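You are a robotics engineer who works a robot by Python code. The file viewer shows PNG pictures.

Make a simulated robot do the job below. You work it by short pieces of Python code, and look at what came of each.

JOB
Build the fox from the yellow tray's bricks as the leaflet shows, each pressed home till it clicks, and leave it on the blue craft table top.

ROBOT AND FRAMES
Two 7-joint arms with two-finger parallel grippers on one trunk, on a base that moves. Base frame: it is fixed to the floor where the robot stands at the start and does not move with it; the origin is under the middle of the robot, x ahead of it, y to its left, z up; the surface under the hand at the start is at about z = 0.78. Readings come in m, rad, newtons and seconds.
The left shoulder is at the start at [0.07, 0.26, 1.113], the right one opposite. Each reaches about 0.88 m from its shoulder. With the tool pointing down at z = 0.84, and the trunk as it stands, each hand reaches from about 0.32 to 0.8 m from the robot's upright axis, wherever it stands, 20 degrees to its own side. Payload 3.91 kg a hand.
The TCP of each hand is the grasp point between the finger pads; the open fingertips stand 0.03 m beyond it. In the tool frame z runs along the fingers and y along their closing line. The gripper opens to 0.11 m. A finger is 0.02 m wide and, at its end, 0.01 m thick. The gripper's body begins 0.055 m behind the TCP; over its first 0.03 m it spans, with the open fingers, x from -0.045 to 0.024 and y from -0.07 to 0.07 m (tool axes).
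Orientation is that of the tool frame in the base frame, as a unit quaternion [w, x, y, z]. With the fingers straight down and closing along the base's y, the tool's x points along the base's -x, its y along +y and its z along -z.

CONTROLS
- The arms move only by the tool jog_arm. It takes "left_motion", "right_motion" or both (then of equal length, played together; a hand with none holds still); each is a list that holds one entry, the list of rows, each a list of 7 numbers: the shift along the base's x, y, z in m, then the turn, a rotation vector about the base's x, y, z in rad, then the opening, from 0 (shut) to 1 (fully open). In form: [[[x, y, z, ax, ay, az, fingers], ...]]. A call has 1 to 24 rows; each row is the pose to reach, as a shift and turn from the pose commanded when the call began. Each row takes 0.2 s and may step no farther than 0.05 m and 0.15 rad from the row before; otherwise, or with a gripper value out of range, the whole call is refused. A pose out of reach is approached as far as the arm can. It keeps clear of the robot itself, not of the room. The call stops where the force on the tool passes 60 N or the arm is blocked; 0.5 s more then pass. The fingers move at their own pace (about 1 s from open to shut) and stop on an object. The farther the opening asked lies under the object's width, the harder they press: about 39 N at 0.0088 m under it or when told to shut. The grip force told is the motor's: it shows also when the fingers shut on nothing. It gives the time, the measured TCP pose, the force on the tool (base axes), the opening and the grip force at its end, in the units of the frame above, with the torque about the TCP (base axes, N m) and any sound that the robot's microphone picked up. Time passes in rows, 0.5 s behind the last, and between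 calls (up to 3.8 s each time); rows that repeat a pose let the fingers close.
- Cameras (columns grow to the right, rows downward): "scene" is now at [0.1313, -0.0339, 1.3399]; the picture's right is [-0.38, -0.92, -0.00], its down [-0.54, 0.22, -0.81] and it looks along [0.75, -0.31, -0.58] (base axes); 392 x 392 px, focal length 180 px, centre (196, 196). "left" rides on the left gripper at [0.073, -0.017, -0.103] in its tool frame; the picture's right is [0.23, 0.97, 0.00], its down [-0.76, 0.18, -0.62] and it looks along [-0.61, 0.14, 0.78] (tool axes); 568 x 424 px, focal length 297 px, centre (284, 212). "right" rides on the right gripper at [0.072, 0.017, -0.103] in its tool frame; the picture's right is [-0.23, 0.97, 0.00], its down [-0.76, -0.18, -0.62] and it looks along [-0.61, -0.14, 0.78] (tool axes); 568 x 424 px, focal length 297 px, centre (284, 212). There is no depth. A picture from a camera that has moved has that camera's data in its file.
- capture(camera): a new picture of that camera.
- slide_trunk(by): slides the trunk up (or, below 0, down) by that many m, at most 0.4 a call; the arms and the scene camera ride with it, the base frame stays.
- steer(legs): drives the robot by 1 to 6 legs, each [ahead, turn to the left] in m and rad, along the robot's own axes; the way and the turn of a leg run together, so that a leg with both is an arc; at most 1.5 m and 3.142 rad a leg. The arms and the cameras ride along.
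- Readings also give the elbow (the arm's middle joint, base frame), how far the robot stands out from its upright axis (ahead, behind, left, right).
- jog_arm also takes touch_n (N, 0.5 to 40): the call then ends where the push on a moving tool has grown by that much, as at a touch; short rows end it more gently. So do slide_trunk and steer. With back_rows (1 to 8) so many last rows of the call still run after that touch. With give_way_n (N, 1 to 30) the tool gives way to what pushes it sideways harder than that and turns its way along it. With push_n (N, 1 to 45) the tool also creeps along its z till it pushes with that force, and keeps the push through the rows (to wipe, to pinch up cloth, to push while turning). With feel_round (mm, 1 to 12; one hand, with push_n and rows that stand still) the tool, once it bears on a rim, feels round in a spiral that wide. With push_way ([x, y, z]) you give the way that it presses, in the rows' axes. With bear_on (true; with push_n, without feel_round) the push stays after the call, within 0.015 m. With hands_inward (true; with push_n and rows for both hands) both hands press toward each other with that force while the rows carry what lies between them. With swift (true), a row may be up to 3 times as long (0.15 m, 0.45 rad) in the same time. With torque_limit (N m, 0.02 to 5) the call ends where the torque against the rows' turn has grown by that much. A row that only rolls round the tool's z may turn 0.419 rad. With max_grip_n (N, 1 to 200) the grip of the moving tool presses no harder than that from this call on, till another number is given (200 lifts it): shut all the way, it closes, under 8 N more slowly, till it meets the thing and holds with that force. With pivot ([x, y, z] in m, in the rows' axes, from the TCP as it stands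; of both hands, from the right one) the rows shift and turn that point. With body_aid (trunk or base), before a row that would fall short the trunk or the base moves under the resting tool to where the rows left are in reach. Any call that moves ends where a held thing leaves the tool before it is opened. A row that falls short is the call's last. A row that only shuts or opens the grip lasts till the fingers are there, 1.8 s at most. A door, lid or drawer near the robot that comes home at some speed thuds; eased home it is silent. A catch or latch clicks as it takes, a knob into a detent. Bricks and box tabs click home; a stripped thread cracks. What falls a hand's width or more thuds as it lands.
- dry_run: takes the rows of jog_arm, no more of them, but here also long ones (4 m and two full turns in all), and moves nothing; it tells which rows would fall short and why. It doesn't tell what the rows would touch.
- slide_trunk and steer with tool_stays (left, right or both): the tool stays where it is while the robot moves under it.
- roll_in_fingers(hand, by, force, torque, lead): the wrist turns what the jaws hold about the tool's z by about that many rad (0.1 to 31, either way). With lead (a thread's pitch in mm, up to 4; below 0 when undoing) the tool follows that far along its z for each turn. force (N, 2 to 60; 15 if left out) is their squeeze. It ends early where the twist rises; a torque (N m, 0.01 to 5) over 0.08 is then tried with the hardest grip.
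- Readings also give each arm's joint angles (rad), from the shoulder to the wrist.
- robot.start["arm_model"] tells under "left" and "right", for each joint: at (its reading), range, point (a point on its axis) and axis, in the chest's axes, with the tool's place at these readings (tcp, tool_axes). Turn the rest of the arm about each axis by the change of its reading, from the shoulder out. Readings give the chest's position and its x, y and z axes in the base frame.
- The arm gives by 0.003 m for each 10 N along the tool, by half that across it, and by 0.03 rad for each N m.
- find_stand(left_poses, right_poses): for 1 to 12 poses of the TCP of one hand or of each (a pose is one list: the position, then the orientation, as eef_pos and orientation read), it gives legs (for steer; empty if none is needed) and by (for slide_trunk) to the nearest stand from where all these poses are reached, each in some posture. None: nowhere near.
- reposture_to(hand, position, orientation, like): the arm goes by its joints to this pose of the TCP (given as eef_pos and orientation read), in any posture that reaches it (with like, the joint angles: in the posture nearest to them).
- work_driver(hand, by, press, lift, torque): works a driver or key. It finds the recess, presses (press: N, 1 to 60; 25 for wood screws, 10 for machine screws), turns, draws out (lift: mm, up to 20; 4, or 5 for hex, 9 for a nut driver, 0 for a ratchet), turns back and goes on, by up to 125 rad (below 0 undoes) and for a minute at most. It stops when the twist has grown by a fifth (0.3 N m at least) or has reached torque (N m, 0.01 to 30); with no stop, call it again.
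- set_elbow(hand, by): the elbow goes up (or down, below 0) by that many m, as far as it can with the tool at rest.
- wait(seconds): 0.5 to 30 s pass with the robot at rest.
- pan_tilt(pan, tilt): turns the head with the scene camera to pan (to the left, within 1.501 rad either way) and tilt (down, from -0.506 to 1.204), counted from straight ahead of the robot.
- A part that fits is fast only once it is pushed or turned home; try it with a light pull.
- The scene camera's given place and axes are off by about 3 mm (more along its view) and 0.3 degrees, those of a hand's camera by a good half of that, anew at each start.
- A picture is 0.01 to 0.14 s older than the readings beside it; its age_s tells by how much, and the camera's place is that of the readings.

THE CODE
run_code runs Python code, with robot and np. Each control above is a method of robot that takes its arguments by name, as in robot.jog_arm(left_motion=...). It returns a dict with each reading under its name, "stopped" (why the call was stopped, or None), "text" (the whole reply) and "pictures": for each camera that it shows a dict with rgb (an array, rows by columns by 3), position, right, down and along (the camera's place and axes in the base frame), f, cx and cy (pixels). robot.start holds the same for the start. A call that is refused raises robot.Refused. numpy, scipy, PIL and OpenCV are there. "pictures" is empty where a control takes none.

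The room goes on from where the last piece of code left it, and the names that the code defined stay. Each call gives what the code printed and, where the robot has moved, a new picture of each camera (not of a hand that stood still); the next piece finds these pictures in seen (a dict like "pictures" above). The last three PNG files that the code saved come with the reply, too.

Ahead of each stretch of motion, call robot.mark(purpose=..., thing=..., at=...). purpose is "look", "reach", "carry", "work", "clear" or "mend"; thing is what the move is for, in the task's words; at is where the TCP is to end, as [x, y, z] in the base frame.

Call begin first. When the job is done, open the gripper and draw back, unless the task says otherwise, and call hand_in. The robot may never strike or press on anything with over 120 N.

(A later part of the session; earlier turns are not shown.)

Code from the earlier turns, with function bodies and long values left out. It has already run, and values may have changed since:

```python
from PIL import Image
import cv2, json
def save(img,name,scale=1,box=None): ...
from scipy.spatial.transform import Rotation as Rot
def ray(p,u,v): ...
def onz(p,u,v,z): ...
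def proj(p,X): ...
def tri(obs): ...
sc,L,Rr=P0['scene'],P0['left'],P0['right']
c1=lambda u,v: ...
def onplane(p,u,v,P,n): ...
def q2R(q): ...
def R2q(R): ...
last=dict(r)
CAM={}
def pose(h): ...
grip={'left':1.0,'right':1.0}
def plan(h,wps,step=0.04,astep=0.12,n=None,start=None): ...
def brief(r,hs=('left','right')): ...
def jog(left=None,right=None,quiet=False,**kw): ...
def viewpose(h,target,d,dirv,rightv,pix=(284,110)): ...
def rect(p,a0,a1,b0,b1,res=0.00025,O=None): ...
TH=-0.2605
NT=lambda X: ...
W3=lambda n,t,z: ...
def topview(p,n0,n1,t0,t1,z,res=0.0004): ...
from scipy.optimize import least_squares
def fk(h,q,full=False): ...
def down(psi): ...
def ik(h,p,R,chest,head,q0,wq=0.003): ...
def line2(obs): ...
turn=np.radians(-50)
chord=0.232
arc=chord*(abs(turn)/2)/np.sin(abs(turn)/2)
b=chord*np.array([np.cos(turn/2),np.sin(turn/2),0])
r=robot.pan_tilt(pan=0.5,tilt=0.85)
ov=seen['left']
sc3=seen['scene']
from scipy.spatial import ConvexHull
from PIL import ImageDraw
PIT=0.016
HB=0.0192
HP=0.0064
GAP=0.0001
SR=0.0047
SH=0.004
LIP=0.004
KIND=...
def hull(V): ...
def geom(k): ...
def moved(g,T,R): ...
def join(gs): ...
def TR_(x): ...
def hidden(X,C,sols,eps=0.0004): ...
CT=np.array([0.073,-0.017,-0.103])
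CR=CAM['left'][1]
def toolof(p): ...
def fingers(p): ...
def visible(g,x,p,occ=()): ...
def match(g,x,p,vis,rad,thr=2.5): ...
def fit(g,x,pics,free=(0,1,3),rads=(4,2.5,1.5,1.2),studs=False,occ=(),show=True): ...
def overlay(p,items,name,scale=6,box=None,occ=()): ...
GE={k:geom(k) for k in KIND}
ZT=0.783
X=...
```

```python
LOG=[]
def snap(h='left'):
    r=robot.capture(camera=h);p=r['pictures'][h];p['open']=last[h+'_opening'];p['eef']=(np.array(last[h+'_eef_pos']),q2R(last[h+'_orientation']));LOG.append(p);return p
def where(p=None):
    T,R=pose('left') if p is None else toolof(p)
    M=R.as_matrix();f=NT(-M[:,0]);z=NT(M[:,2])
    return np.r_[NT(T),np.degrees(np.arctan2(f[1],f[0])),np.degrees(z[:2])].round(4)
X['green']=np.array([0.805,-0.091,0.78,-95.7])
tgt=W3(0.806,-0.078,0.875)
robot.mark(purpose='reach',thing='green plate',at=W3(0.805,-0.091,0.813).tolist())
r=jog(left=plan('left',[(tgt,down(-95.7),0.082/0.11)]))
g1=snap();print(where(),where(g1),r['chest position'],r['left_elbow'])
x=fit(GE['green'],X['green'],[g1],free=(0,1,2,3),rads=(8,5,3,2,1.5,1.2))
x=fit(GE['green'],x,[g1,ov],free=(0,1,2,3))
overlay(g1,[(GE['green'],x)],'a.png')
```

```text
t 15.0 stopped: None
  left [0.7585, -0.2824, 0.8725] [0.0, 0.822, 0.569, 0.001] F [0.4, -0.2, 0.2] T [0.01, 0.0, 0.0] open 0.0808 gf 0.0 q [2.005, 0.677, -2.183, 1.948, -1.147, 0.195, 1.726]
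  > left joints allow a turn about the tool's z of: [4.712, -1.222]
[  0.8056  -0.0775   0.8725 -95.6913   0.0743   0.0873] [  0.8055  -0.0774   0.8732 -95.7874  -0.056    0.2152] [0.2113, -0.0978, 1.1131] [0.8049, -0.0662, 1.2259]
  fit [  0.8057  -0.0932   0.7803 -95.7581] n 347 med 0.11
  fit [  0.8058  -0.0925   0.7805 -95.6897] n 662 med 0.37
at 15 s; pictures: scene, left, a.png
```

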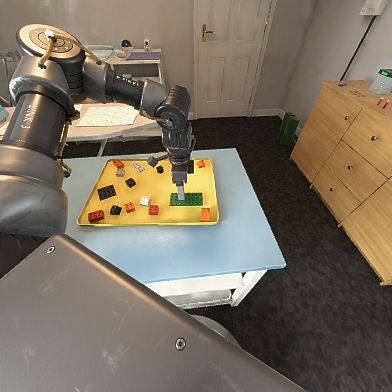

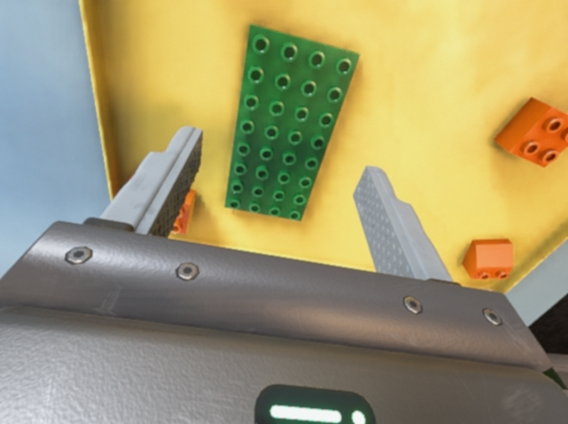

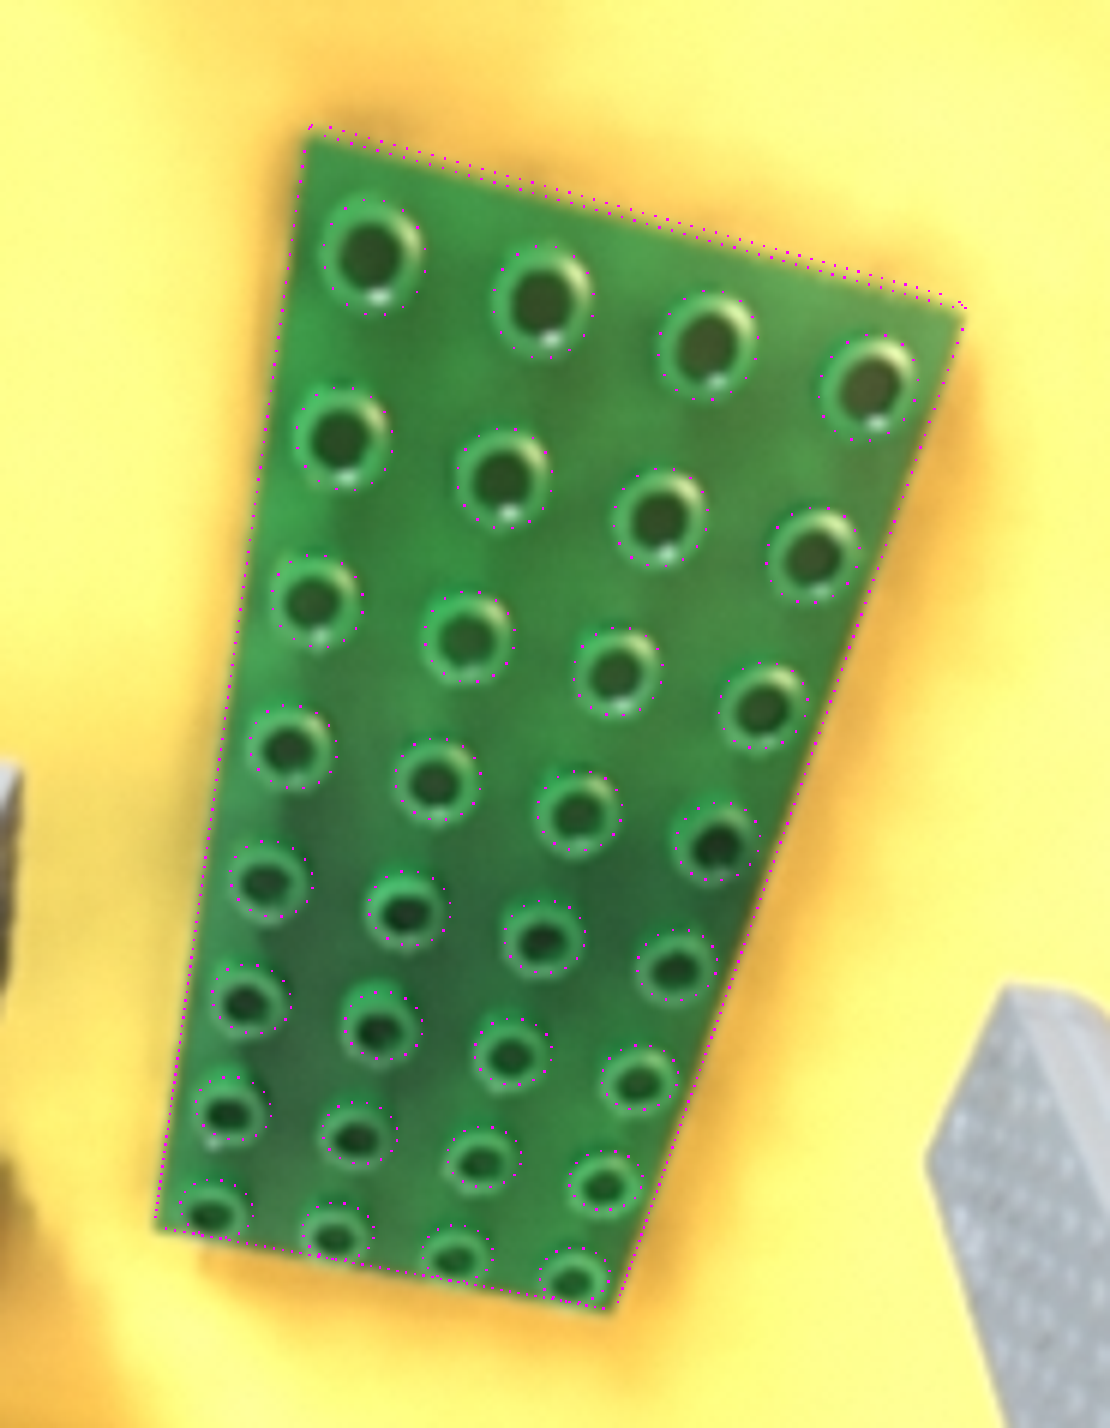

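```python
X['green']=np.array([0.8057,-0.0932,0.7803,-95.75])
Rg=down(-95.75)
r=jog(left=plan('left',[(W3(0.8057,-0.0932,0.845),Rg),(W3(0.8057,-0.0932,0.821),Rg)],step=0.025));print(where())
g2=snap();print(where(g2))
x=fit(GE['green'],X['green'],[g2],free=(0,1,2,3))
g=grip['left']
rows=[[0,0,-0.002*i,0,0,0,g] for i in range(1,10)]+[[0,0,-0.018+0.001,0,0,0,g]]
r=jog(left=rows,touch_n=3,back_rows=1);print(where())
g3=snap();print(where(g3))
x=fit(GE['green'],x,[g3],free=(0,1,2,3))
save(g3['rgb'],'a.png',4,(100,0,460,290))
```

```text
t 16.2 stopped: None
  left [0.7549, -0.2973, 0.8222] [-0.001, 0.822, 0.569, 0.001] F [-1.0, -0.2, 0.1] T [0.03, 0.01, 0.02] open 0.0808 gf 0.0 q [1.878, 0.63, -2.187, 1.881, -1.091, 0.112, 1.717]
  > left joints allow a turn about the tool's z of: [4.712, -1.222]
[  0.806   -0.0928   0.8222 -95.6914  -0.013    0.1616]
[  0.8047  -0.0934   0.8223 -95.7113  -0.0458   0.2089]
  fit [  0.8048  -0.0937   0.7815 -95.7627] n 288 med 0.11
t 18.4 stopped: None
  left [0.755, -0.2988, 0.8146] [0.0, 0.822, 0.569, 0.001] F [0.6, 0.4, 0.8] T [0.03, -0.01, 0.02] open 0.0808 gf 0.0 q [1.861, 0.628, -2.187, 1.873, -1.084, 0.098, 1.714]
  > left joints allow a turn about the tool's z of: [4.712, -1.222]
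  > a touch in row 6; it went on from row 10
[  0.8065  -0.0943   0.8146 -95.6913   0.0743   0.0873]
[  0.8034  -0.0943   0.8135 -95.6951   0.1222   0.0773]
  fit [  0.8034  -0.0934   0.78   -95.7421] n 276 med 0.11
at 18 s; pictures: scene, left, a.png
```

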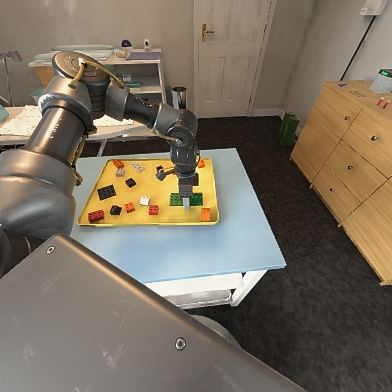

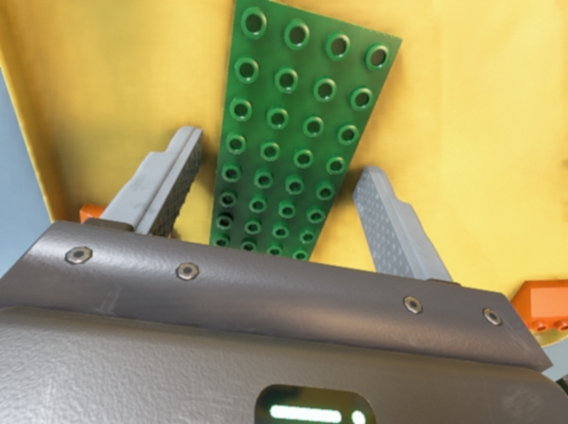

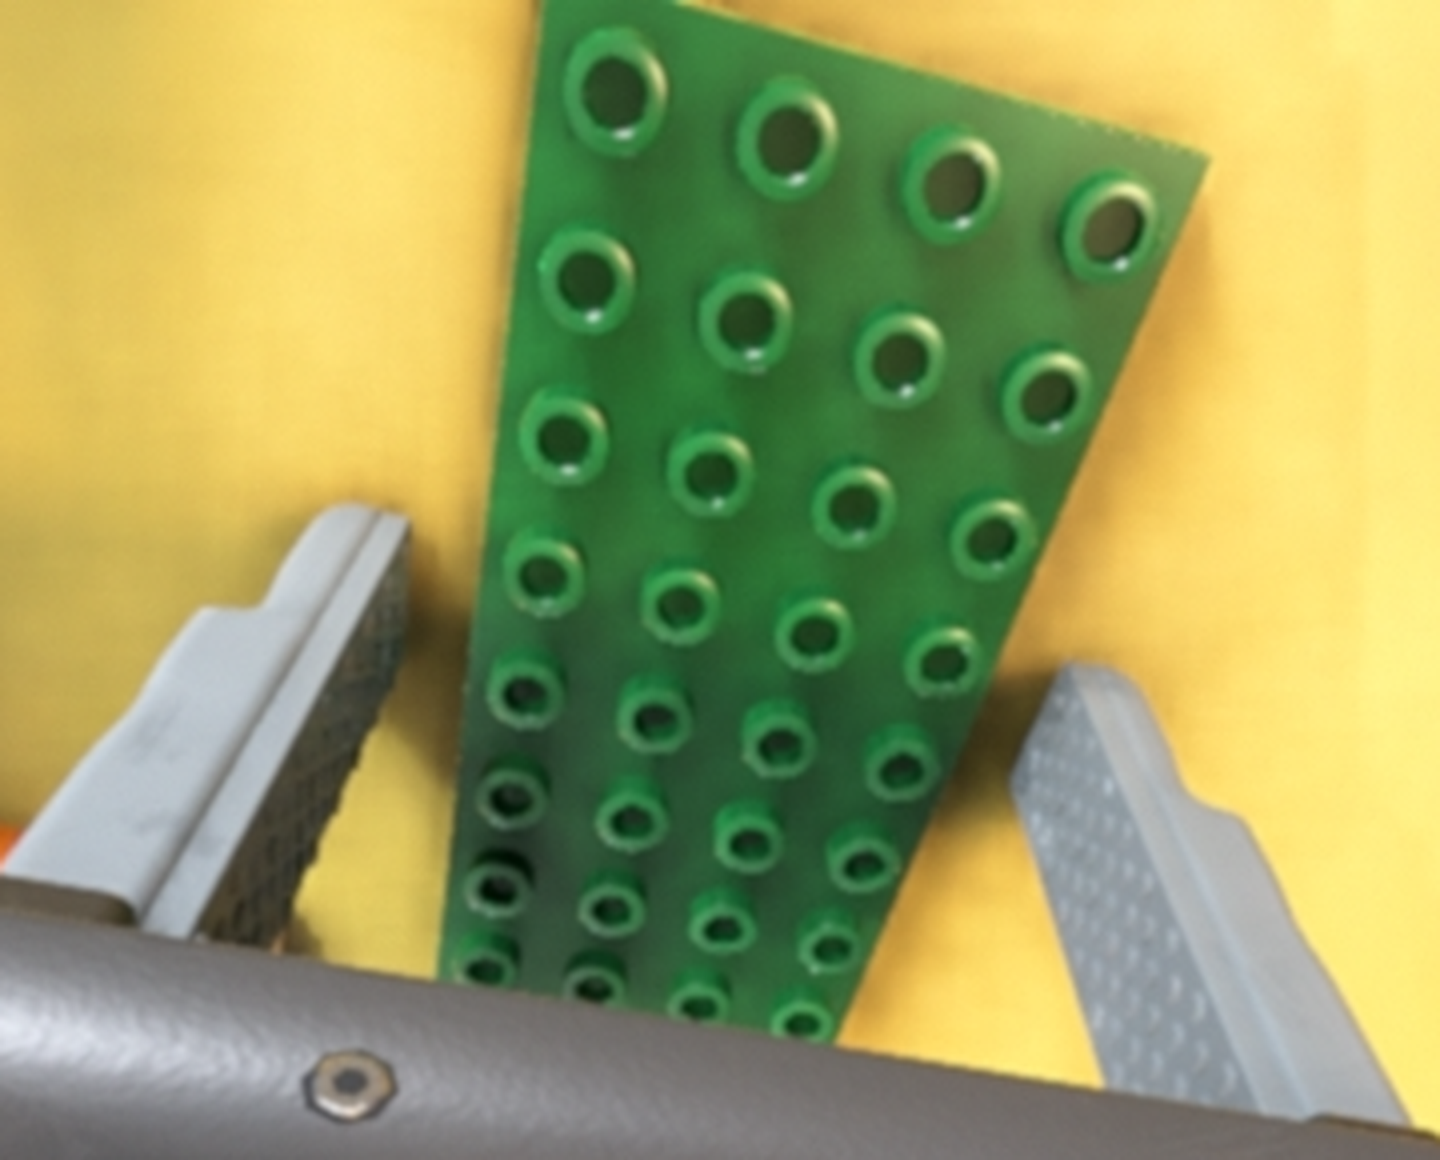

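```python
def nominal(p,T=None,R=None):
    """copy of picture p with the camera placed by a given tool pose (default: tool at origin, forward = +n)"""
    T=np.zeros(3) if T is None else T;R=down(0) if R is None else R
    q=dict(p);M=(R*CR).as_matrix();q['position']=T+R.apply(CT);q['right'],q['down'],q['along']=M.T;return q
q=nominal(g3)
for u,v in[(410,520),(1066,663),(1010,778)]: print(NT(onz(q,100+u/4,v/4,-0.030)),NT(onz(q,100+u/4,v/4,-0.0325)))
print(fit(GE['green'],[0,0,-0.0335,0],[q],free=(0,1,2,3)))
g=0.057/0.11
r=jog(left=[[0,0,0,0,0,0,g]])
g4=snap();fit(GE['green'],[0,0,-0.0335,0],[nominal(g4)],free=(0,1,2,3))
if 0.058<r['left_opening']<0.066:
    robot.mark(purpose='carry',thing='green plate',at=W3(0.6,-0.18,0.811).tolist())
    rows=plan('left',[(W3(0.803,-0.094,0.85),Rg),(W3(0.78,-0.1,0.868),Rg),(W3(0.63,-0.17,0.868),Rg),(W3(0.603,-0.18,0.85),Rg),(W3(0.6,-0.18,0.819),Rg)],step=0.03)
    print(robot.dry_run(left_motion=[rows])['text'])
```

```text
[-0.0088 -0.0411 -0.03  ] [-0.0076 -0.0416 -0.0325]
[-0.0088  0.0414 -0.03  ] [-0.0075  0.0425 -0.0325]
[ 0.0097  0.0411 -0.03  ] [ 0.0113  0.0422 -0.0325]
  fit [-0.0008 -0.0002 -0.0336 -0.0385] n 275 med 0.11
[-0.0008 -0.0002 -0.0336 -0.0385]
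t 19.7 stopped: None
  left [0.7552, -0.299, 0.8147] [0.0, 0.822, 0.569, 0.001] F [0.2, -0.9, -0.1] T [-0.06, 0.02, -0.05] open 0.0624 gf 23.5 q [1.861, 0.627, -2.185, 1.873, -1.084, 0.098, 1.712]
  > left_mean force: [0.11, -0.11, -0.12]
  > right_mean force: [-0.03, -0.13, 0.14]
  > left joints allow a turn about the tool's z of: [4.712, -1.222]
  fit [-0.0009  0.0004 -0.0339 -0.0266] n 222 med 0.11
every row is in reach
at 20 s; pictures: scene, left
```

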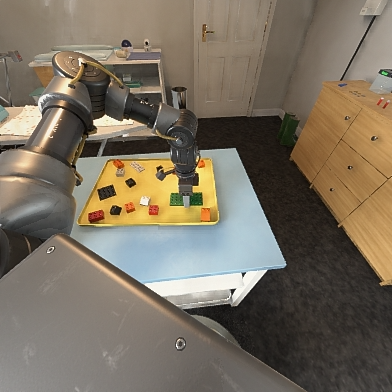

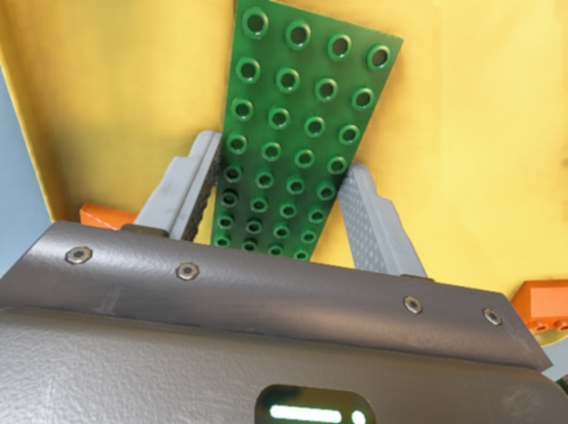

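```python
r=jog(left=rows);print(where(),r['chest position'],r['left_elbow'])
g5=snap();fit(GE['green'],[0,0,-0.0335,0,0,0],[nominal(g5)],free=(0,1,2,3,4,5));print(where(g5))
if r['stopped'] is None and r['left_opening']>0.06:
    r=jog(left=[[0,0,-0.0012*i,0,0,0,g] for i in range(1,14)],touch_n=3);print(where())
    g6=snap();fit(GE['green'],[0,0,-0.0335,0,0,0],[nominal(g6)],free=(0,1,2,3,4,5));print(where(g6))
```

```text
t 22.5 stopped: None
  left [0.5335, -0.3281, 0.8187] [-0.001, 0.823, 0.568, -0.001] F [0.9, -0.1, -0.3] T [0.0, -0.02, 0.01] open 0.0624 gf 23.1 q [1.82, 0.183, -2.019, 2.206, -1.105, -0.03, 2.471]
  > left joints allow a turn about the tool's z of: [5.411, -0.524]
[  0.6     -0.1796   0.8187 -95.8508  -0.1616  -0.0128] [0.2106, -0.0982, 1.1122] [0.7228, -0.2399, 1.1923]
  fit [-0.0007  0.0004 -0.0338 -0.0322  0.3976 -0.3885] n 225 med 0.11
[  0.5986  -0.18     0.8184 -96.0106   0.0074   0.0735]
t 24.9 stopped: stopped in row 9 (left hand): the force on the tool changed by as much as was asked; the commanded pose now lies on the row's line, as far along as the tool got
  left [0.5323, -0.3277, 0.8127] [-0.001, 0.824, 0.567, -0.001] F [-0.3, -0.2, 0.4] T [-0.02, -0.02, 0.0] open 0.0624 gf 23.4 q [1.799, 0.18, -2.026, 2.196, -1.105, -0.047, 2.461]
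  > left joints allow a turn about the tool's z of: [5.411, -0.524]
  > stopped in row 9 (left hand): the force on the tool changed by as much as was asked; the commanded pose now lies on the row's line, as far along as the tool got
[  0.5987  -0.1795   0.8127 -96.0102  -0.1615  -0.0126]
  fit [-0.0007  0.0005 -0.0342 -0.0181  2.1566 -0.2837] n 224 med 0.12
[  0.5977  -0.1804   0.8101 -96.2346  -0.065    0.1028]
at 25 s; pictures: scene, left
```

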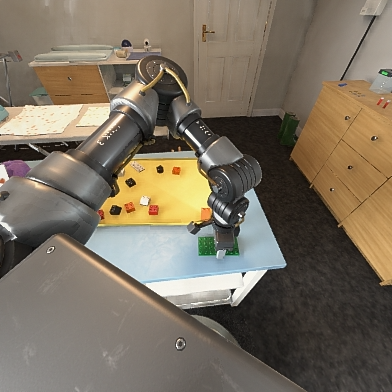

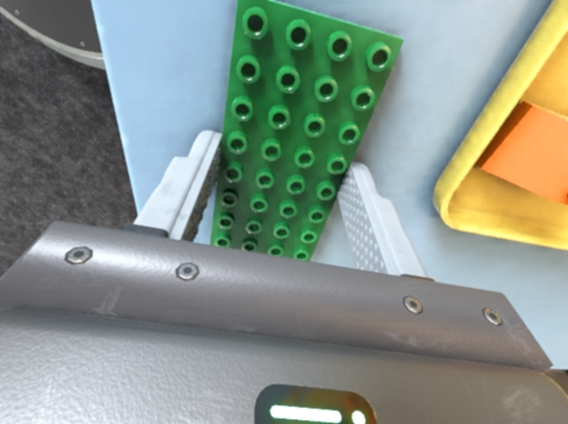

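```python
MP=np.array([0.5988,-0.1795,0.7775,-96.05])
ZT=0.7805
for k in X:
    if k!='green': X[k][2]=0.779;X[k]=fit(GE[k],X[k],[ov],rads=(3,2,1.5,1.2),show=False);X[k][2]=ZT;print(k,X[k])
k='bk_far';X[k][3]+=90
robot.mark(purpose='clear',thing='green plate',at=W3(0.6,-0.18,0.85).tolist())
go=0.075/0.11
r=jog(left=[[0,0,0,0,0,0,go],[0,0,0.008,0,0,0,go],[0,0,0.025,0,0,0,go],[0,0,0.04,0,0,0,go]])
g7=snap();print(where(),where(g7));print(fit(GE['green'],MP,[g7],free=(0,1,2,3)))
robot.mark(purpose='reach',thing='black 2x2 brick',at=W3(*X[k][:2],0.818).tolist())
rows=plan('left',[(W3(0.63,-0.15,0.88),None),(W3(X[k][0]-0.02,X[k][1]-0.02,0.88),down(X[k][3]),0.05/0.11),(W3(*X[k][:2],0.86),None)])
r=jog(left=rows);h1=snap();print(where(),where(h1),r['chest position'],r['left_elbow'])
x=fit(GE[k],X[k],[h1],rads=(7,4,2.5,1.5,1.2));fit(GE[k],x,[h1],free=(0,1,2,3))
overlay(h1,[(GE[k],x)],'a.png',10)
```

```text
wpl [   1.0318    0.1207    0.7805 -140.4751]
w22 [  0.9898   0.1881   0.7805 -93.7945]
bk_far [   0.9196    0.1348    0.7805 -142.8967]
o22b [   0.9736   -0.0609    0.7805 -105.1893]
red22 [  0.7625   0.0318   0.7805 -94.3614]
wsl [  0.8098   0.0667   0.7805 158.2571]
osl [ 1.0095 -0.1778  0.7805 99.2563]
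rnd [   0.9904    0.012     0.7805 -122.5268]
osl3 [  0.7197  -0.1546   0.7805 169.1093]
t 26.3 stopped: None
  left [0.532, -0.3272, 0.8508] [0.0, 0.824, 0.567, 0.0] F [-0.3, 0.3, -0.5] T [0.01, -0.03, -0.01] open 0.0746 gf 0.0 q [1.887, 0.202, -1.965, 2.238, -1.126, 0.049, 2.492]
  > left joints allow a turn about the tool's z of: [5.411, -0.524]
[  0.5983  -0.1791   0.8508 -96.0102   0.       0.    ] [  0.5981  -0.1795   0.8512 -96.2134   0.0131   0.0954]
  fit [  0.5984  -0.1794   0.7777 -96.2569] n 320 med 0.12
[  0.5984  -0.1794   0.7777 -96.2569]
t 29.4 stopped: None
  left [0.9251, -0.1059, 0.8597] [0.001, 0.558, 0.83, -0.002] F [-0.2, -0.9, -0.9] T [-0.02, 0.0, 0.04] open 0.0516 gf 0.0 q [2.065, 1.14, -2.274, 1.646, -1.304, 0.182, 1.723]
  > left joints allow a turn about the tool's z of: [4.712, -1.222]
[  0.9212   0.1359   0.8597 -52.8992   0.0338  -0.254 ] [  0.9193   0.1357   0.8596 -53.0545   0.0511  -0.2673] [0.2108, -0.0982, 1.1123] [0.8193, 0.1012, 1.1804]
  fit [  0.9171   0.132    0.7805 -53.1593] n 148 med 0.24
  fit [  0.9176   0.1316   0.7789 -53.0044] n 148 med 0.1
at 29 s; pictures: scene, left, a.png
```

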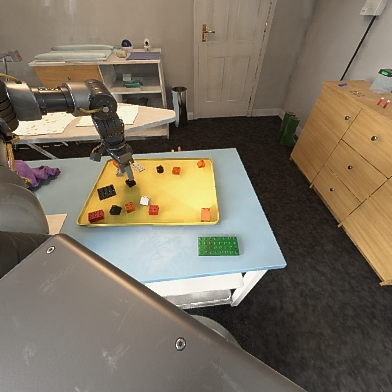

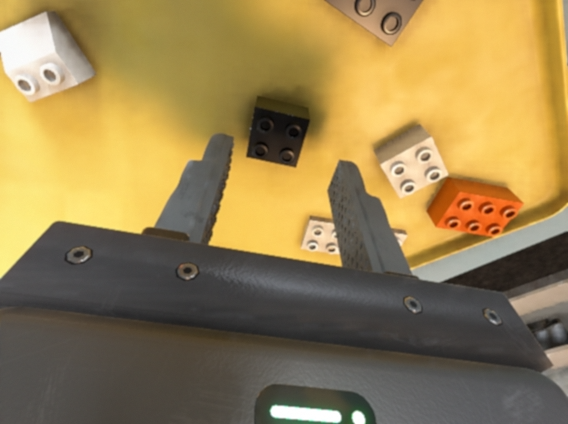

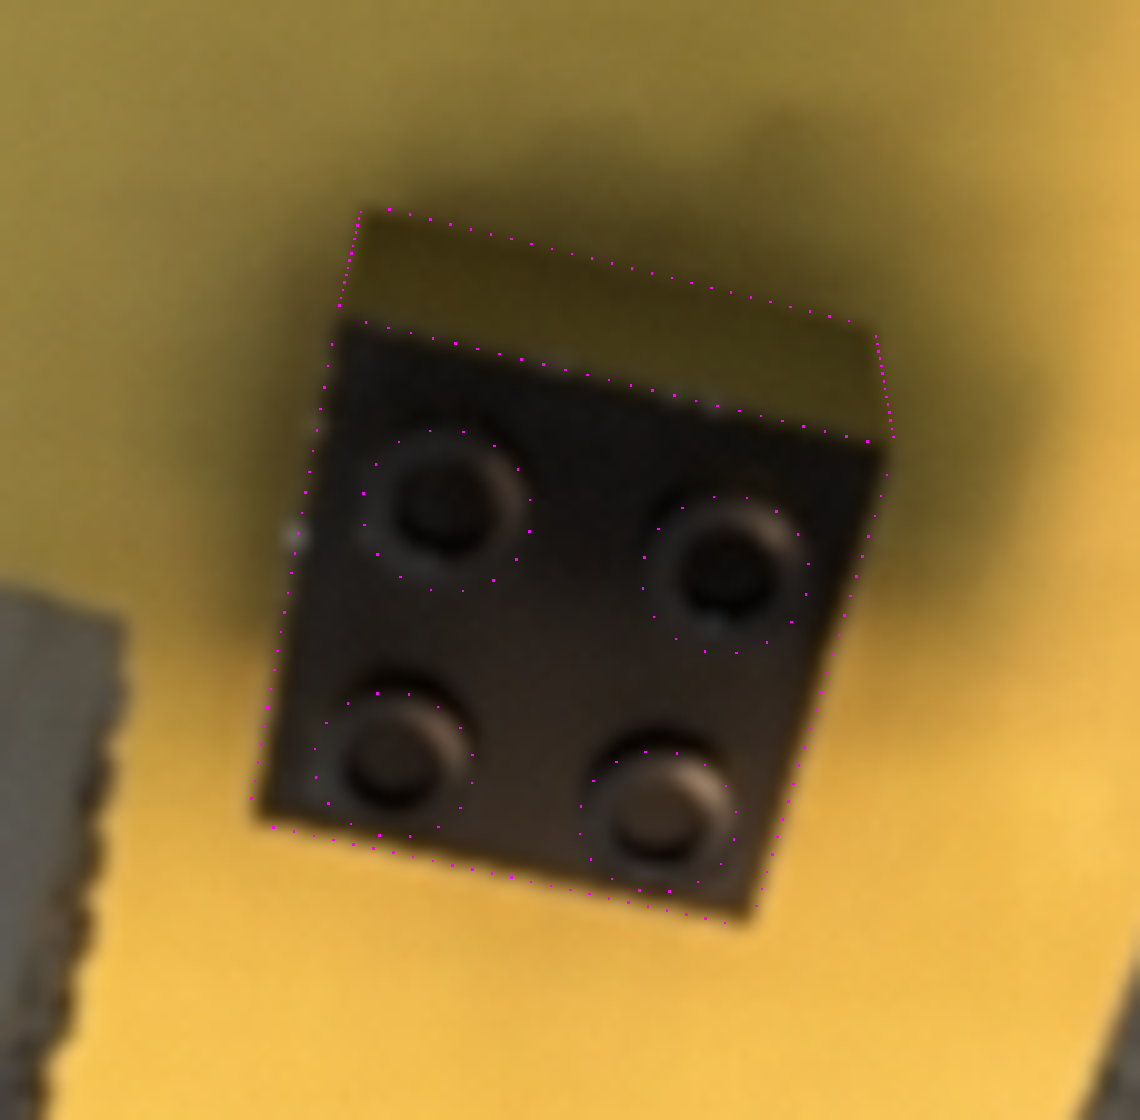

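```python
GAM=2.2
def match(g,x,p,vis,rad,thr=2.5):
    T,R=TR_(x);P=g['p'][vis]
    if len(P)==0: return P,np.zeros((0,2)),np.zeros((0,2)),np.zeros(0)
    X_=R.apply(P)+T;uv=proj(p,X_);d=proj(p,X_+1e-4*R.apply(g['t'][vis]))-uv
    d/=np.linalg.norm(d,axis=1)[:,None]+1e-12;nr=np.stack([-d[:,1],d[:,0]],1)
    s=np.arange(-rad-0.5,rad+0.51,0.1);Q=(uv[:,None]+s[None,:,None]*nr[:,None]-0.5).astype(np.float32)
    sm=cv2.GaussianBlur(((p['rgb']/255.)**GAM).astype(np.float32),(0,0),0.5)
    I=sum(cv2.remap(sm,Q[...,0]+np.float32(a)*d[:,None,0].astype(np.float32),Q[...,1]+np.float32(a)*d[:,None,1].astype(np.float32),cv2.INTER_CUBIC) for a in(-1,0,1))/3
    Gd=np.linalg.norm(I[:,10:]-I[:,:-10],axis=2);s=s[5:-5];J=255*np.maximum(I,0)**(1/GAM);Gg=np.linalg.norm(J[:,10:]-J[:,:-10],axis=2)
    pk=np.zeros_like(Gd);pk[:,1:-1]=Gg[:,1:-1]*((Gd[:,1:-1]>=Gd[:,2:])&(Gd[:,1:-1]>=Gd[:,:-2]))
    j=(pk*np.exp(-0.5*(s/(0.8*rad))**2)).argmax(1);st=pk[np.arange(len(j)),j];ok=st>thr
    return P[ok],(uv+s[j][:,None]*nr)[ok],nr[ok],np.sqrt(np.minimum(st[ok],20)/20)
X['o23']=np.r_[NT(onz(h1,482,216,0.8))[:2],ZT,-140]
for GAM in(1,1.5,2.2):
    print(GAM)
    for k in('bk_far','w22','o23','wsl'):
        x=fit(GE[k],X[k],[h1],rads=(7,4,2.5,1.5),show=False);fit(GE[k],x,[h1],free=(0,1,2,3),rads=(2.5,1.5,1.2))
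    fit(GE['green'],[0,0,-0.0335,0],[nominal(g3)],free=(0,1,2,3))
for k in('bk_far','w22','o23','wsl'): X[k]=fit(GE[k],X[k],[h1],rads=(7,4,2.5,1.5),show=False)
overlay(h1,[(GE[k],X[k]) for k in('w22','o23')],'a.png',10)
overlay(h1,[(GE[k],X[k]) for k in('wsl',)],'b.png',10)
save(topview(h1,0.9,1.12,0.08,0.3,0.8,0.0002),'c.png')
```

```text
1
  fit [  0.9176   0.1316   0.7789 -52.9755] n 148 med 0.1
  fit [  0.9862   0.1854   0.7832 -93.9089] n 148 med 0.17
  fit [   1.051     0.2041    0.7816 -141.1939] n 210 med 0.16
  fit [  0.8074   0.0657   0.7834 157.541 ] n 127 med 0.17
  fit [-0.0008 -0.0002 -0.0336 -0.0385] n 275 med 0.11
1.5
  fit [  0.9174   0.1318   0.7797 -53.0983] n 148 med 0.08
  fit [  0.9864   0.1854   0.7829 -93.9223] n 145 med 0.14
  fit [   1.0505    0.204     0.782  -141.1249] n 210 med 0.11
  fit [  0.8073   0.0654   0.783  157.4912] n 130 med 0.18
  fit [-0.0009 -0.0002 -0.0334 -0.0174] n 276 med 0.11
2.2
  fit [  0.9171   0.1321   0.7807 -53.1398] n 148 med 0.09
  fit [  0.9867   0.1854   0.7824 -93.8457] n 138 med 0.11
  fit [   1.0502    0.204     0.7823 -141.0312] n 211 med 0.12
  fit [  0.8071   0.065    0.7824 157.5235] n 131 med 0.21
  fit [-0.0008 -0.0002 -0.033  -0.0072] n 272 med 0.11
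at 29 s; pictures: a.png, b.png, c.png
```

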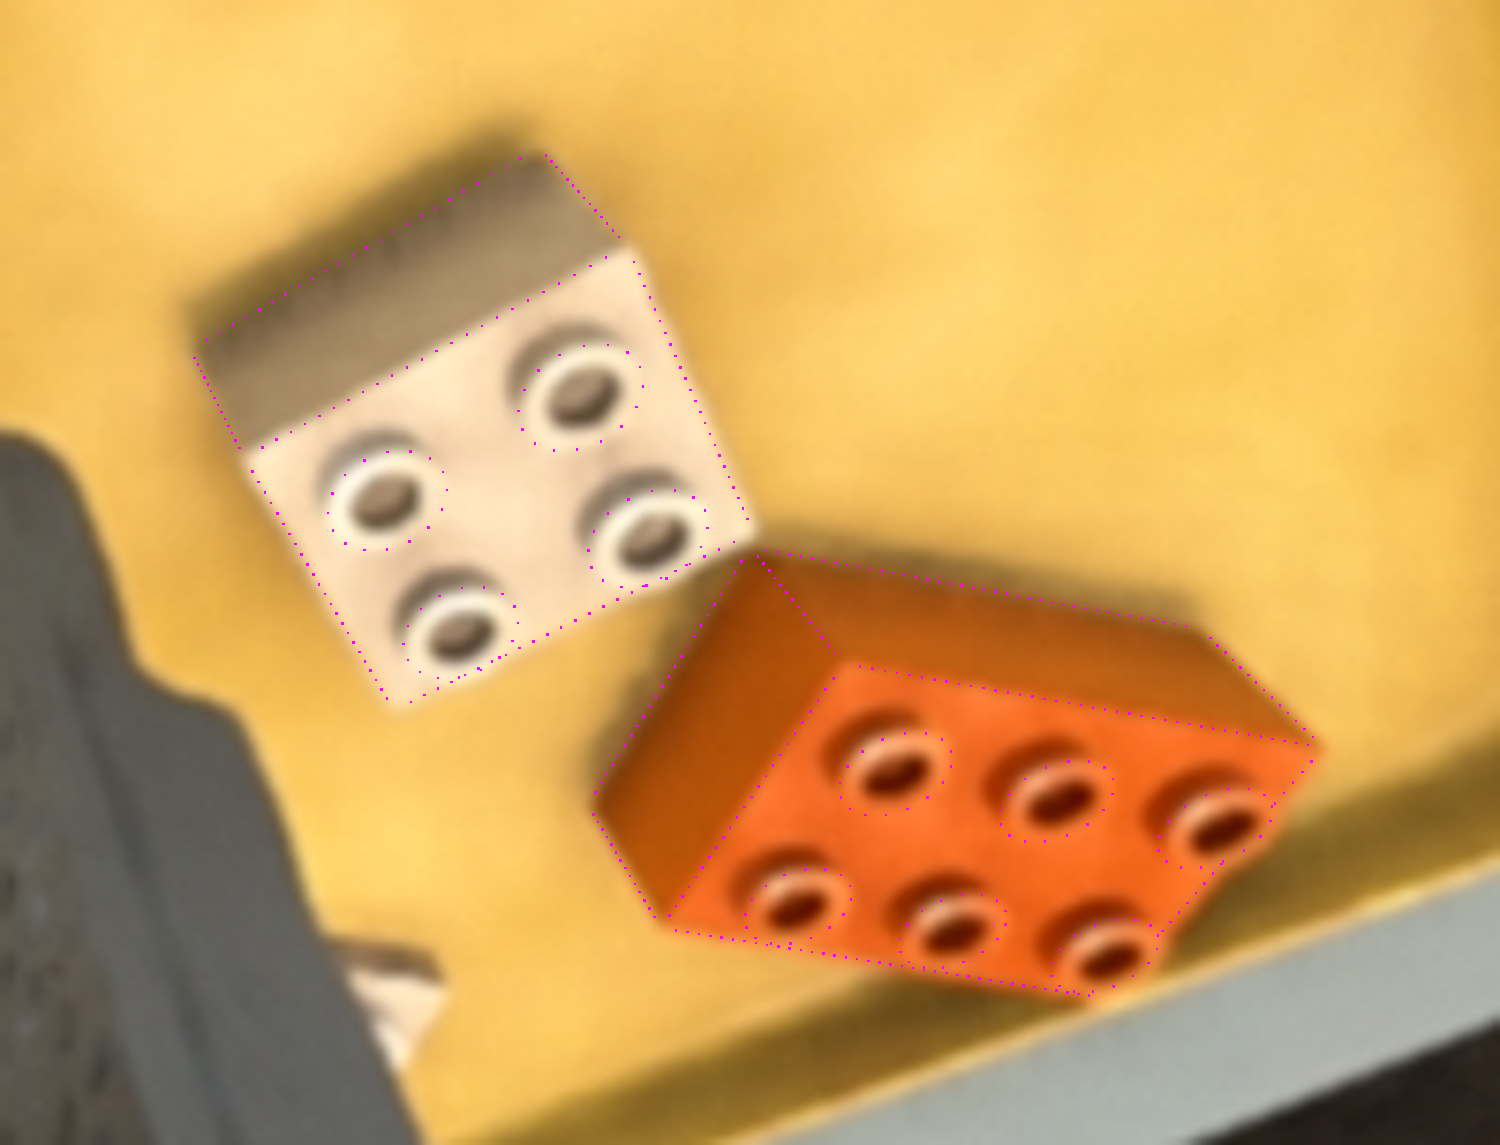

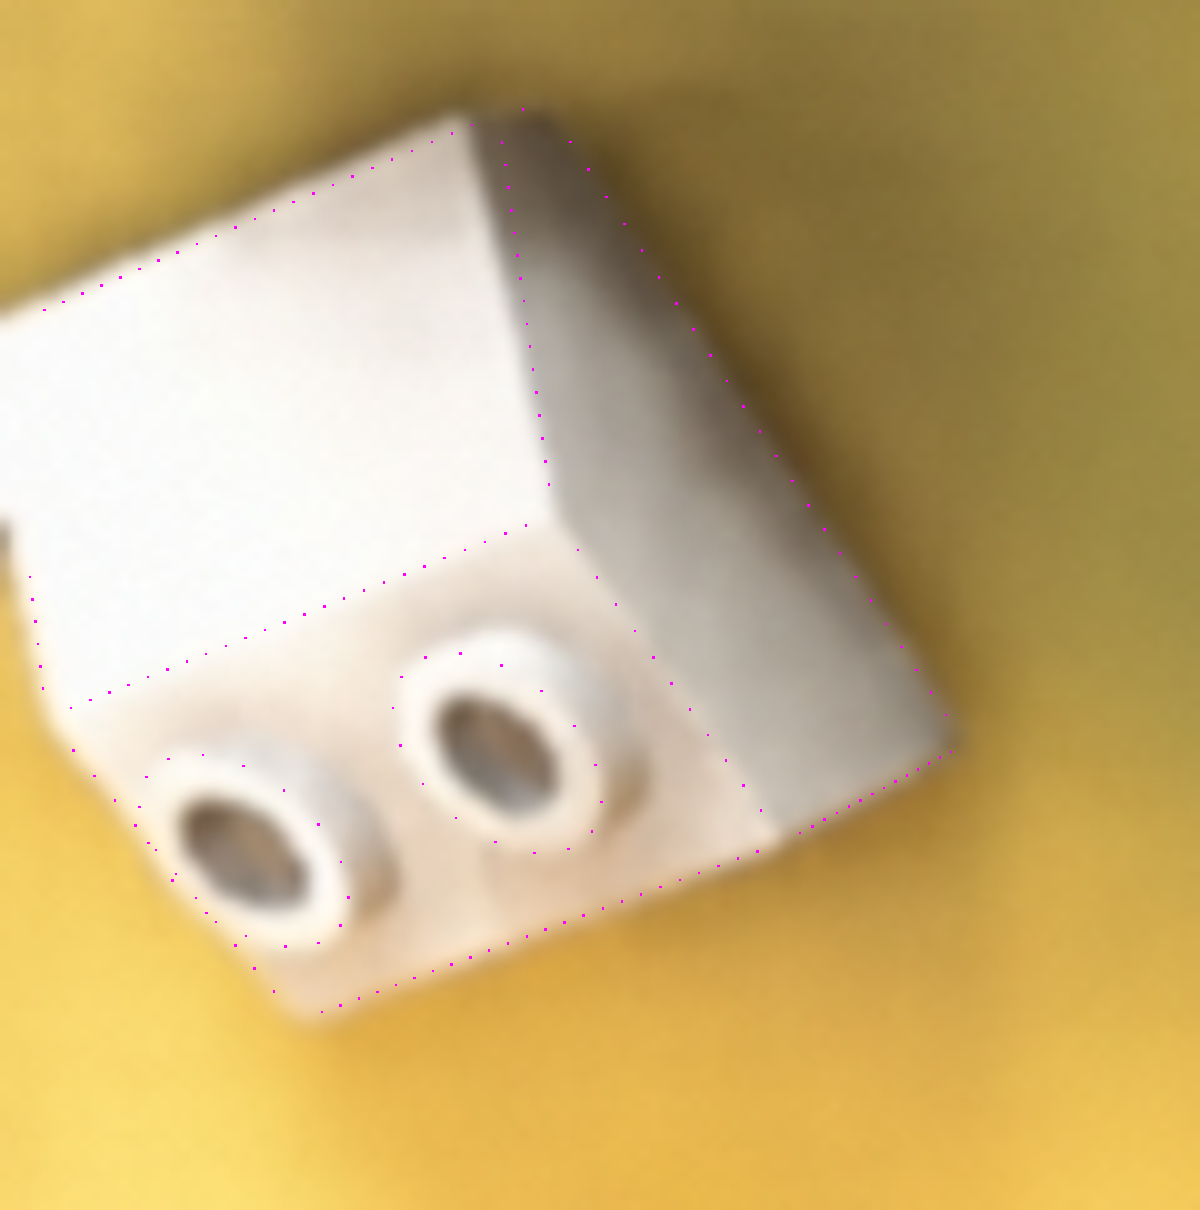

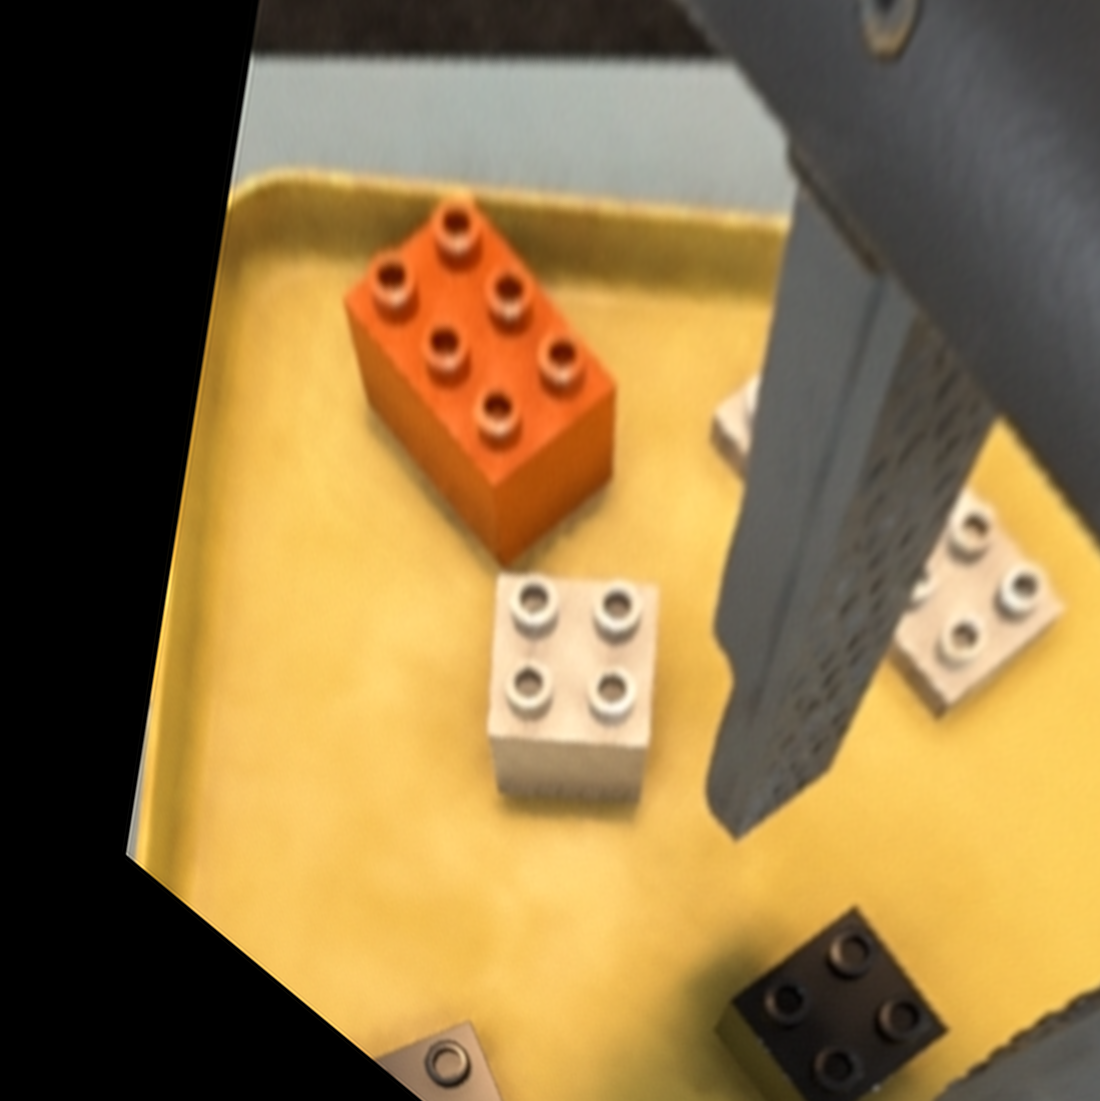

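```python
LIP=0.0064;SH=0.0045;ZT=0.7815
def geom2(k,hr=0.0028):
    g=geom(k);a,b,h,ty=KIND[k];w=np.arange(14)*2*np.pi/14;P=[];T=[]
    for i in range(a if ty!='s' else 1):
        for j in range(b):
            P.append(np.c_[(i-(a-1)/2)*PIT+hr*np.cos(w),(j-(b-1)/2)*PIT+hr*np.sin(w),0*w+h+SH]);T.append(np.c_[-np.sin(w),np.cos(w),0*w])
    m=g['k']==0;P=np.vstack(P)
    return dict(p=np.vstack([g['p'][m],P]),t=np.vstack([g['t'][m]]+T),k=np.r_[g['k'][m],np.ones(len(P),int)],s=g['s'])
for SH in(0.0035,0.004,0.0045,0.005):
    print(SH);fit(geom2('green'),[0,0,-0.0335,0],[nominal(g3)],free=(0,1,2,3),studs=True,rads=(2.5,1.5,1.2))
SH=0.0045
GE={k:geom2(k) for k in KIND}
def grab(k,p,depth=0.0375,fx=0.0,shut=0.0):
    x=X[k];R=down(x[3]);f=np.radians(x[3]);F=np.array([np.cos(f),np.sin(f)]);Lf=np.array([-F[1],F[0]])
    c=x[:2]+F*(fx-0.0005)-Lf*0.0004
    rows=plan('left',[(W3(*c,x[2]+depth+0.022),R),(W3(*c,x[2]+depth),R)],step=0.015,start=toolof(p))
    rows.append(rows[-1][:6]+[shut])
    return jog(left=rows)
def inhand(k,p,x0,free=(0,1,2,3),occ=()):
    return fit(GE[k],x0,[nominal(p)],free=free,studs=True,rads=(3,2,1.5,1.2),occ=occ)
k='bk_far';X[k][2]=ZT;X[k]=fit(GE[k],X[k],[h1],studs=True,rads=(2.5,1.5,1.2))
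r=grab(k,h1,shut=0.02/0.11)
h2=snap();print(where(),where(h2));HX=inhand(k,h2,[0.0005,0.0004,-0.0375,0]);inhand(k,h2,list(HX)+[0,0],range(6))
overlay(nominal(h2),[(GE[k],HX)],'a.png',8)
```

```text
0.0035
  fit [-0.0009 -0.0004 -0.0324  0.0246] n 620 med 0.31
0.004
  fit [-0.0011 -0.0004 -0.0324  0.0514] n 631 med 0.26
0.0045
  fit [-0.0011 -0.0003 -0.0328  0.0152] n 629 med 0.25
0.005
  fit [-0.0011 -0.0003 -0.0331 -0.0414] n 619 med 0.27
  fit [  0.9168   0.1324   0.7815 -53.1496] n 204 med 0.12
t 31.1 stopped: None
  left [0.9202, -0.109, 0.819] [0.001, 0.558, 0.83, 0.002] F [0.7, -1.0, 1.8] T [-0.04, -0.02, -0.02] open 0.0303 gf 38.9 q [1.962, 1.127, -2.276, 1.648, -1.213, 0.133, 1.751]
  > left joints allow a turn about the tool's z of: [4.712, -1.222]
[  0.9172   0.1317   0.819  -52.8994   0.1829   0.1794] [  0.9155   0.1305   0.8191 -53.0489   0.1477   0.2058]
  fit [ 0.0004  0.0005 -0.0393 -0.0439] n 152 med 0.18
  fit [ 0.0003  0.0004 -0.0393 -0.1088 -0.3011  0.2689] n 152 med 0.17
at 31 s; pictures: scene, left, a.png
```

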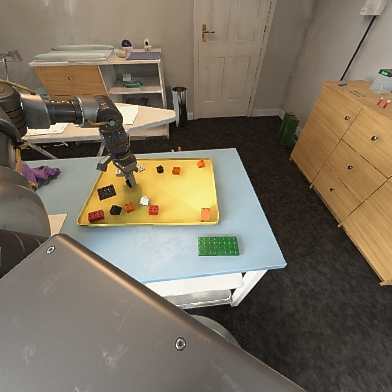

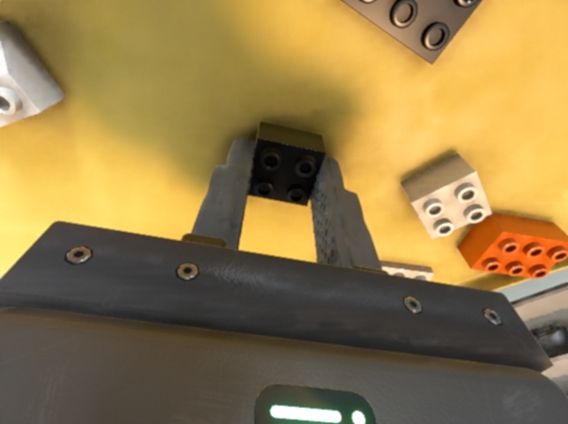

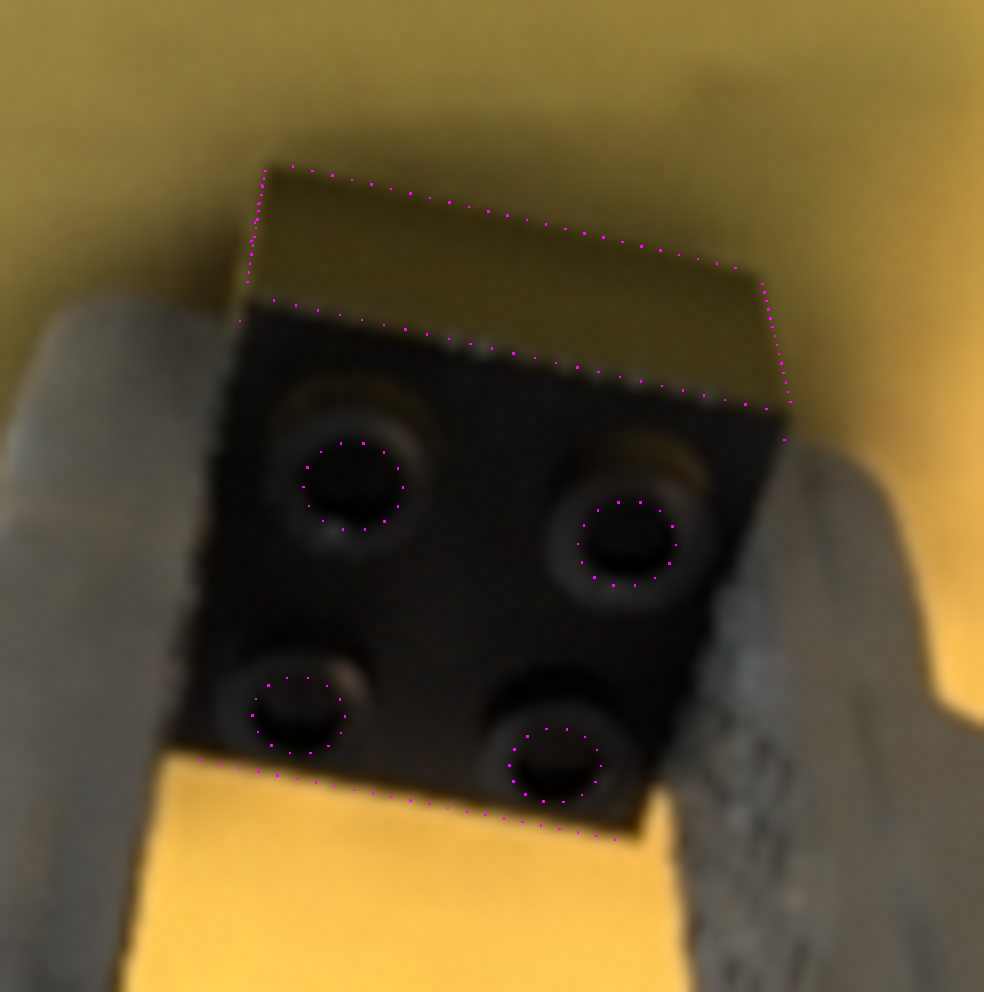

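```python
def fingers(p):
    if 'open' not in p: return []
    T,R=toolof(p);o=p['open']/2;out=[]
    for s in(-1,1):
        out.append(R.apply([(x*w,s*y,z) for z,w,th in((0.031,0.011,0.012),(-0.06,0.016,0.03)) for x in(-1,1) for y in(o+0.0012,o+th)])+T)
    out.append(R.apply([(x,y,z) for x in(-0.3,0.024) for y in(-0.08,0.08) for z in(-0.053,-0.08)])+T)
    return out
GE={k:geom2(k,0.0026) for k in KIND}
fit(GE['green'],[0,0,-0.0335,0],[nominal(g3)],free=(0,1,2,3),studs=True,rads=(2.5,1.5,1.2))
HX=inhand(k,h2,[0.0005,0.0004,-0.0375,0])
SLOT=dict(green=(0,0,0),bk_far=(2,HP,0),o23=(-0.5,HP,0),o22a=(-3,HP,0),wsl=(-3,HP+HB,0),osl=(0,HP+HB,180),w22=(2,HP+HB,0),red23=(1.5,HP+2*HB,0),wpl=(2.5,HP+3*HB,0),o22b=(1,2*HP+3*HB,0),osl3=(3.5,2*HP+3*HB,0),bpl=(1,2*HP+4*HB,0),rnd=(1,3*HP+4*HB,0))
built=['green'];MP=np.array([0.5985,-0.1794,0.7783,-96.2])
def modelg(ks=None): return join([moved(GE[j],np.array([SLOT[j][0]*PIT,0,SLOT[j][1]]),Rot.from_euler('z',SLOT[j][2],degrees=True)) for j in (ks or built)])
def seat(k,HX,MP,dz=0.0,dx=0.0,dy=0.0):
    """tool pose that puts the held part (HX in the nominal frame) dz above / dx along its slot"""
    T,R=TR_(MP);c=T+R.apply([SLOT[k][0]*PIT+dx,dy,SLOT[k][1]+dz]);psi=MP[3]+SLOT[k][2]-HX[3]
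    return c-Rot.from_euler('z',np.radians(psi)+TH).apply(HX[:3]),down(psi)
def carry(k,name,dz=0.011,dx=0.0,zt=None):
    P,R=seat(k,HX,MP,dz,dx);p0,R0=pose('left');zt=zt or max(0.875,P[2]+0.035)
    d=P-p0;d[2]=0;d/=np.linalg.norm(d);up=lambda p,z:np.r_[p[:2],z]
    rows=plan('left',[(up(p0,0.855),R0),(up(p0+0.03*d,min(zt,0.885)),None),(up(P-0.05*d,zt),R),(up(P-0.008*d,zt-0.005),R),(up(P,zt-0.02),R),(P,R)],step=0.033,astep=0.11)
    t=robot.dry_run(left_motion=[rows])['text']
    if 'every row' not in t: print(t);return None
    robot.mark(purpose='carry',thing=name,at=seat(k,HX,MP)[0].tolist())
    return jog(left=rows)
def measure(k,name='a.png',free=(0,1,2,3),rads=(4,2.5,1.5,1.2)):
    global HX,MP,cur
    cur=p=snap();q=nominal(p);print('tool',where(),where(p))
    HX=inhand(k,p,HX,free);T,R=toolof(p);A=R*down(0).inv()
    occ=[A.apply(v)+T for v in moved(GE[k],*TR_(HX))['s']]
    mg=modelg();MP=fit(mg,MP,[p],free=(0,1,2,3),studs=True,occ=occ,rads=rads)
    c=A.apply(W3(*HX[:3]))+T;Tm,Rm=TR_(MP);e=Rm.inv().apply(c-Tm)-[SLOT[k][0]*PIT,0,SLOT[k][1]]
    xb=np.r_[NT(c),where(p)[3]+HX[3]]
    print('offset mm',(e*1000).round(2),'yaw',round((xb[3]-MP[3]-SLOT[k][2]+180)%360-180,2))
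    overlay(p,[(mg,MP),(GE[k],xb)],name,5)
    return e
r=carry(k,'black 2x2 brick');measure(k)
```

```text
fit [-0.001  -0.0003 -0.033  -0.0209] n 589 med 0.28
  fit [ 0.0002  0.0004 -0.0388 -0.1504] n 225 med 0.23
t 35.1 stopped: None
  left [0.5209, -0.3578, 0.8344] [-0.002, 0.823, 0.568, 0.0] F [-0.1, -0.7, 0.5] T [0.01, -0.01, -0.02] open 0.0303 gf 39.0 q [1.819, 0.14, -1.948, 2.112, -1.15, 0.047, 2.445]
  > left joints allow a turn about the tool's z of: [5.411, -0.524]
tool [  0.5955  -0.2116   0.8344 -95.8511  -0.1744   0.1487] [  0.594   -0.2117   0.8346 -96.1144  -0.3267   0.2384]
  fit [-0.0004  0.0002 -0.038   0.6939] n 226 med 0.21
  fit [  0.5989  -0.1781   0.7768 -96.33  ] n 284 med 0.2
offset mm [ 1.42 -1.25 13.46] yaw 0.91
at 35 s; pictures: scene, left, a.png
```

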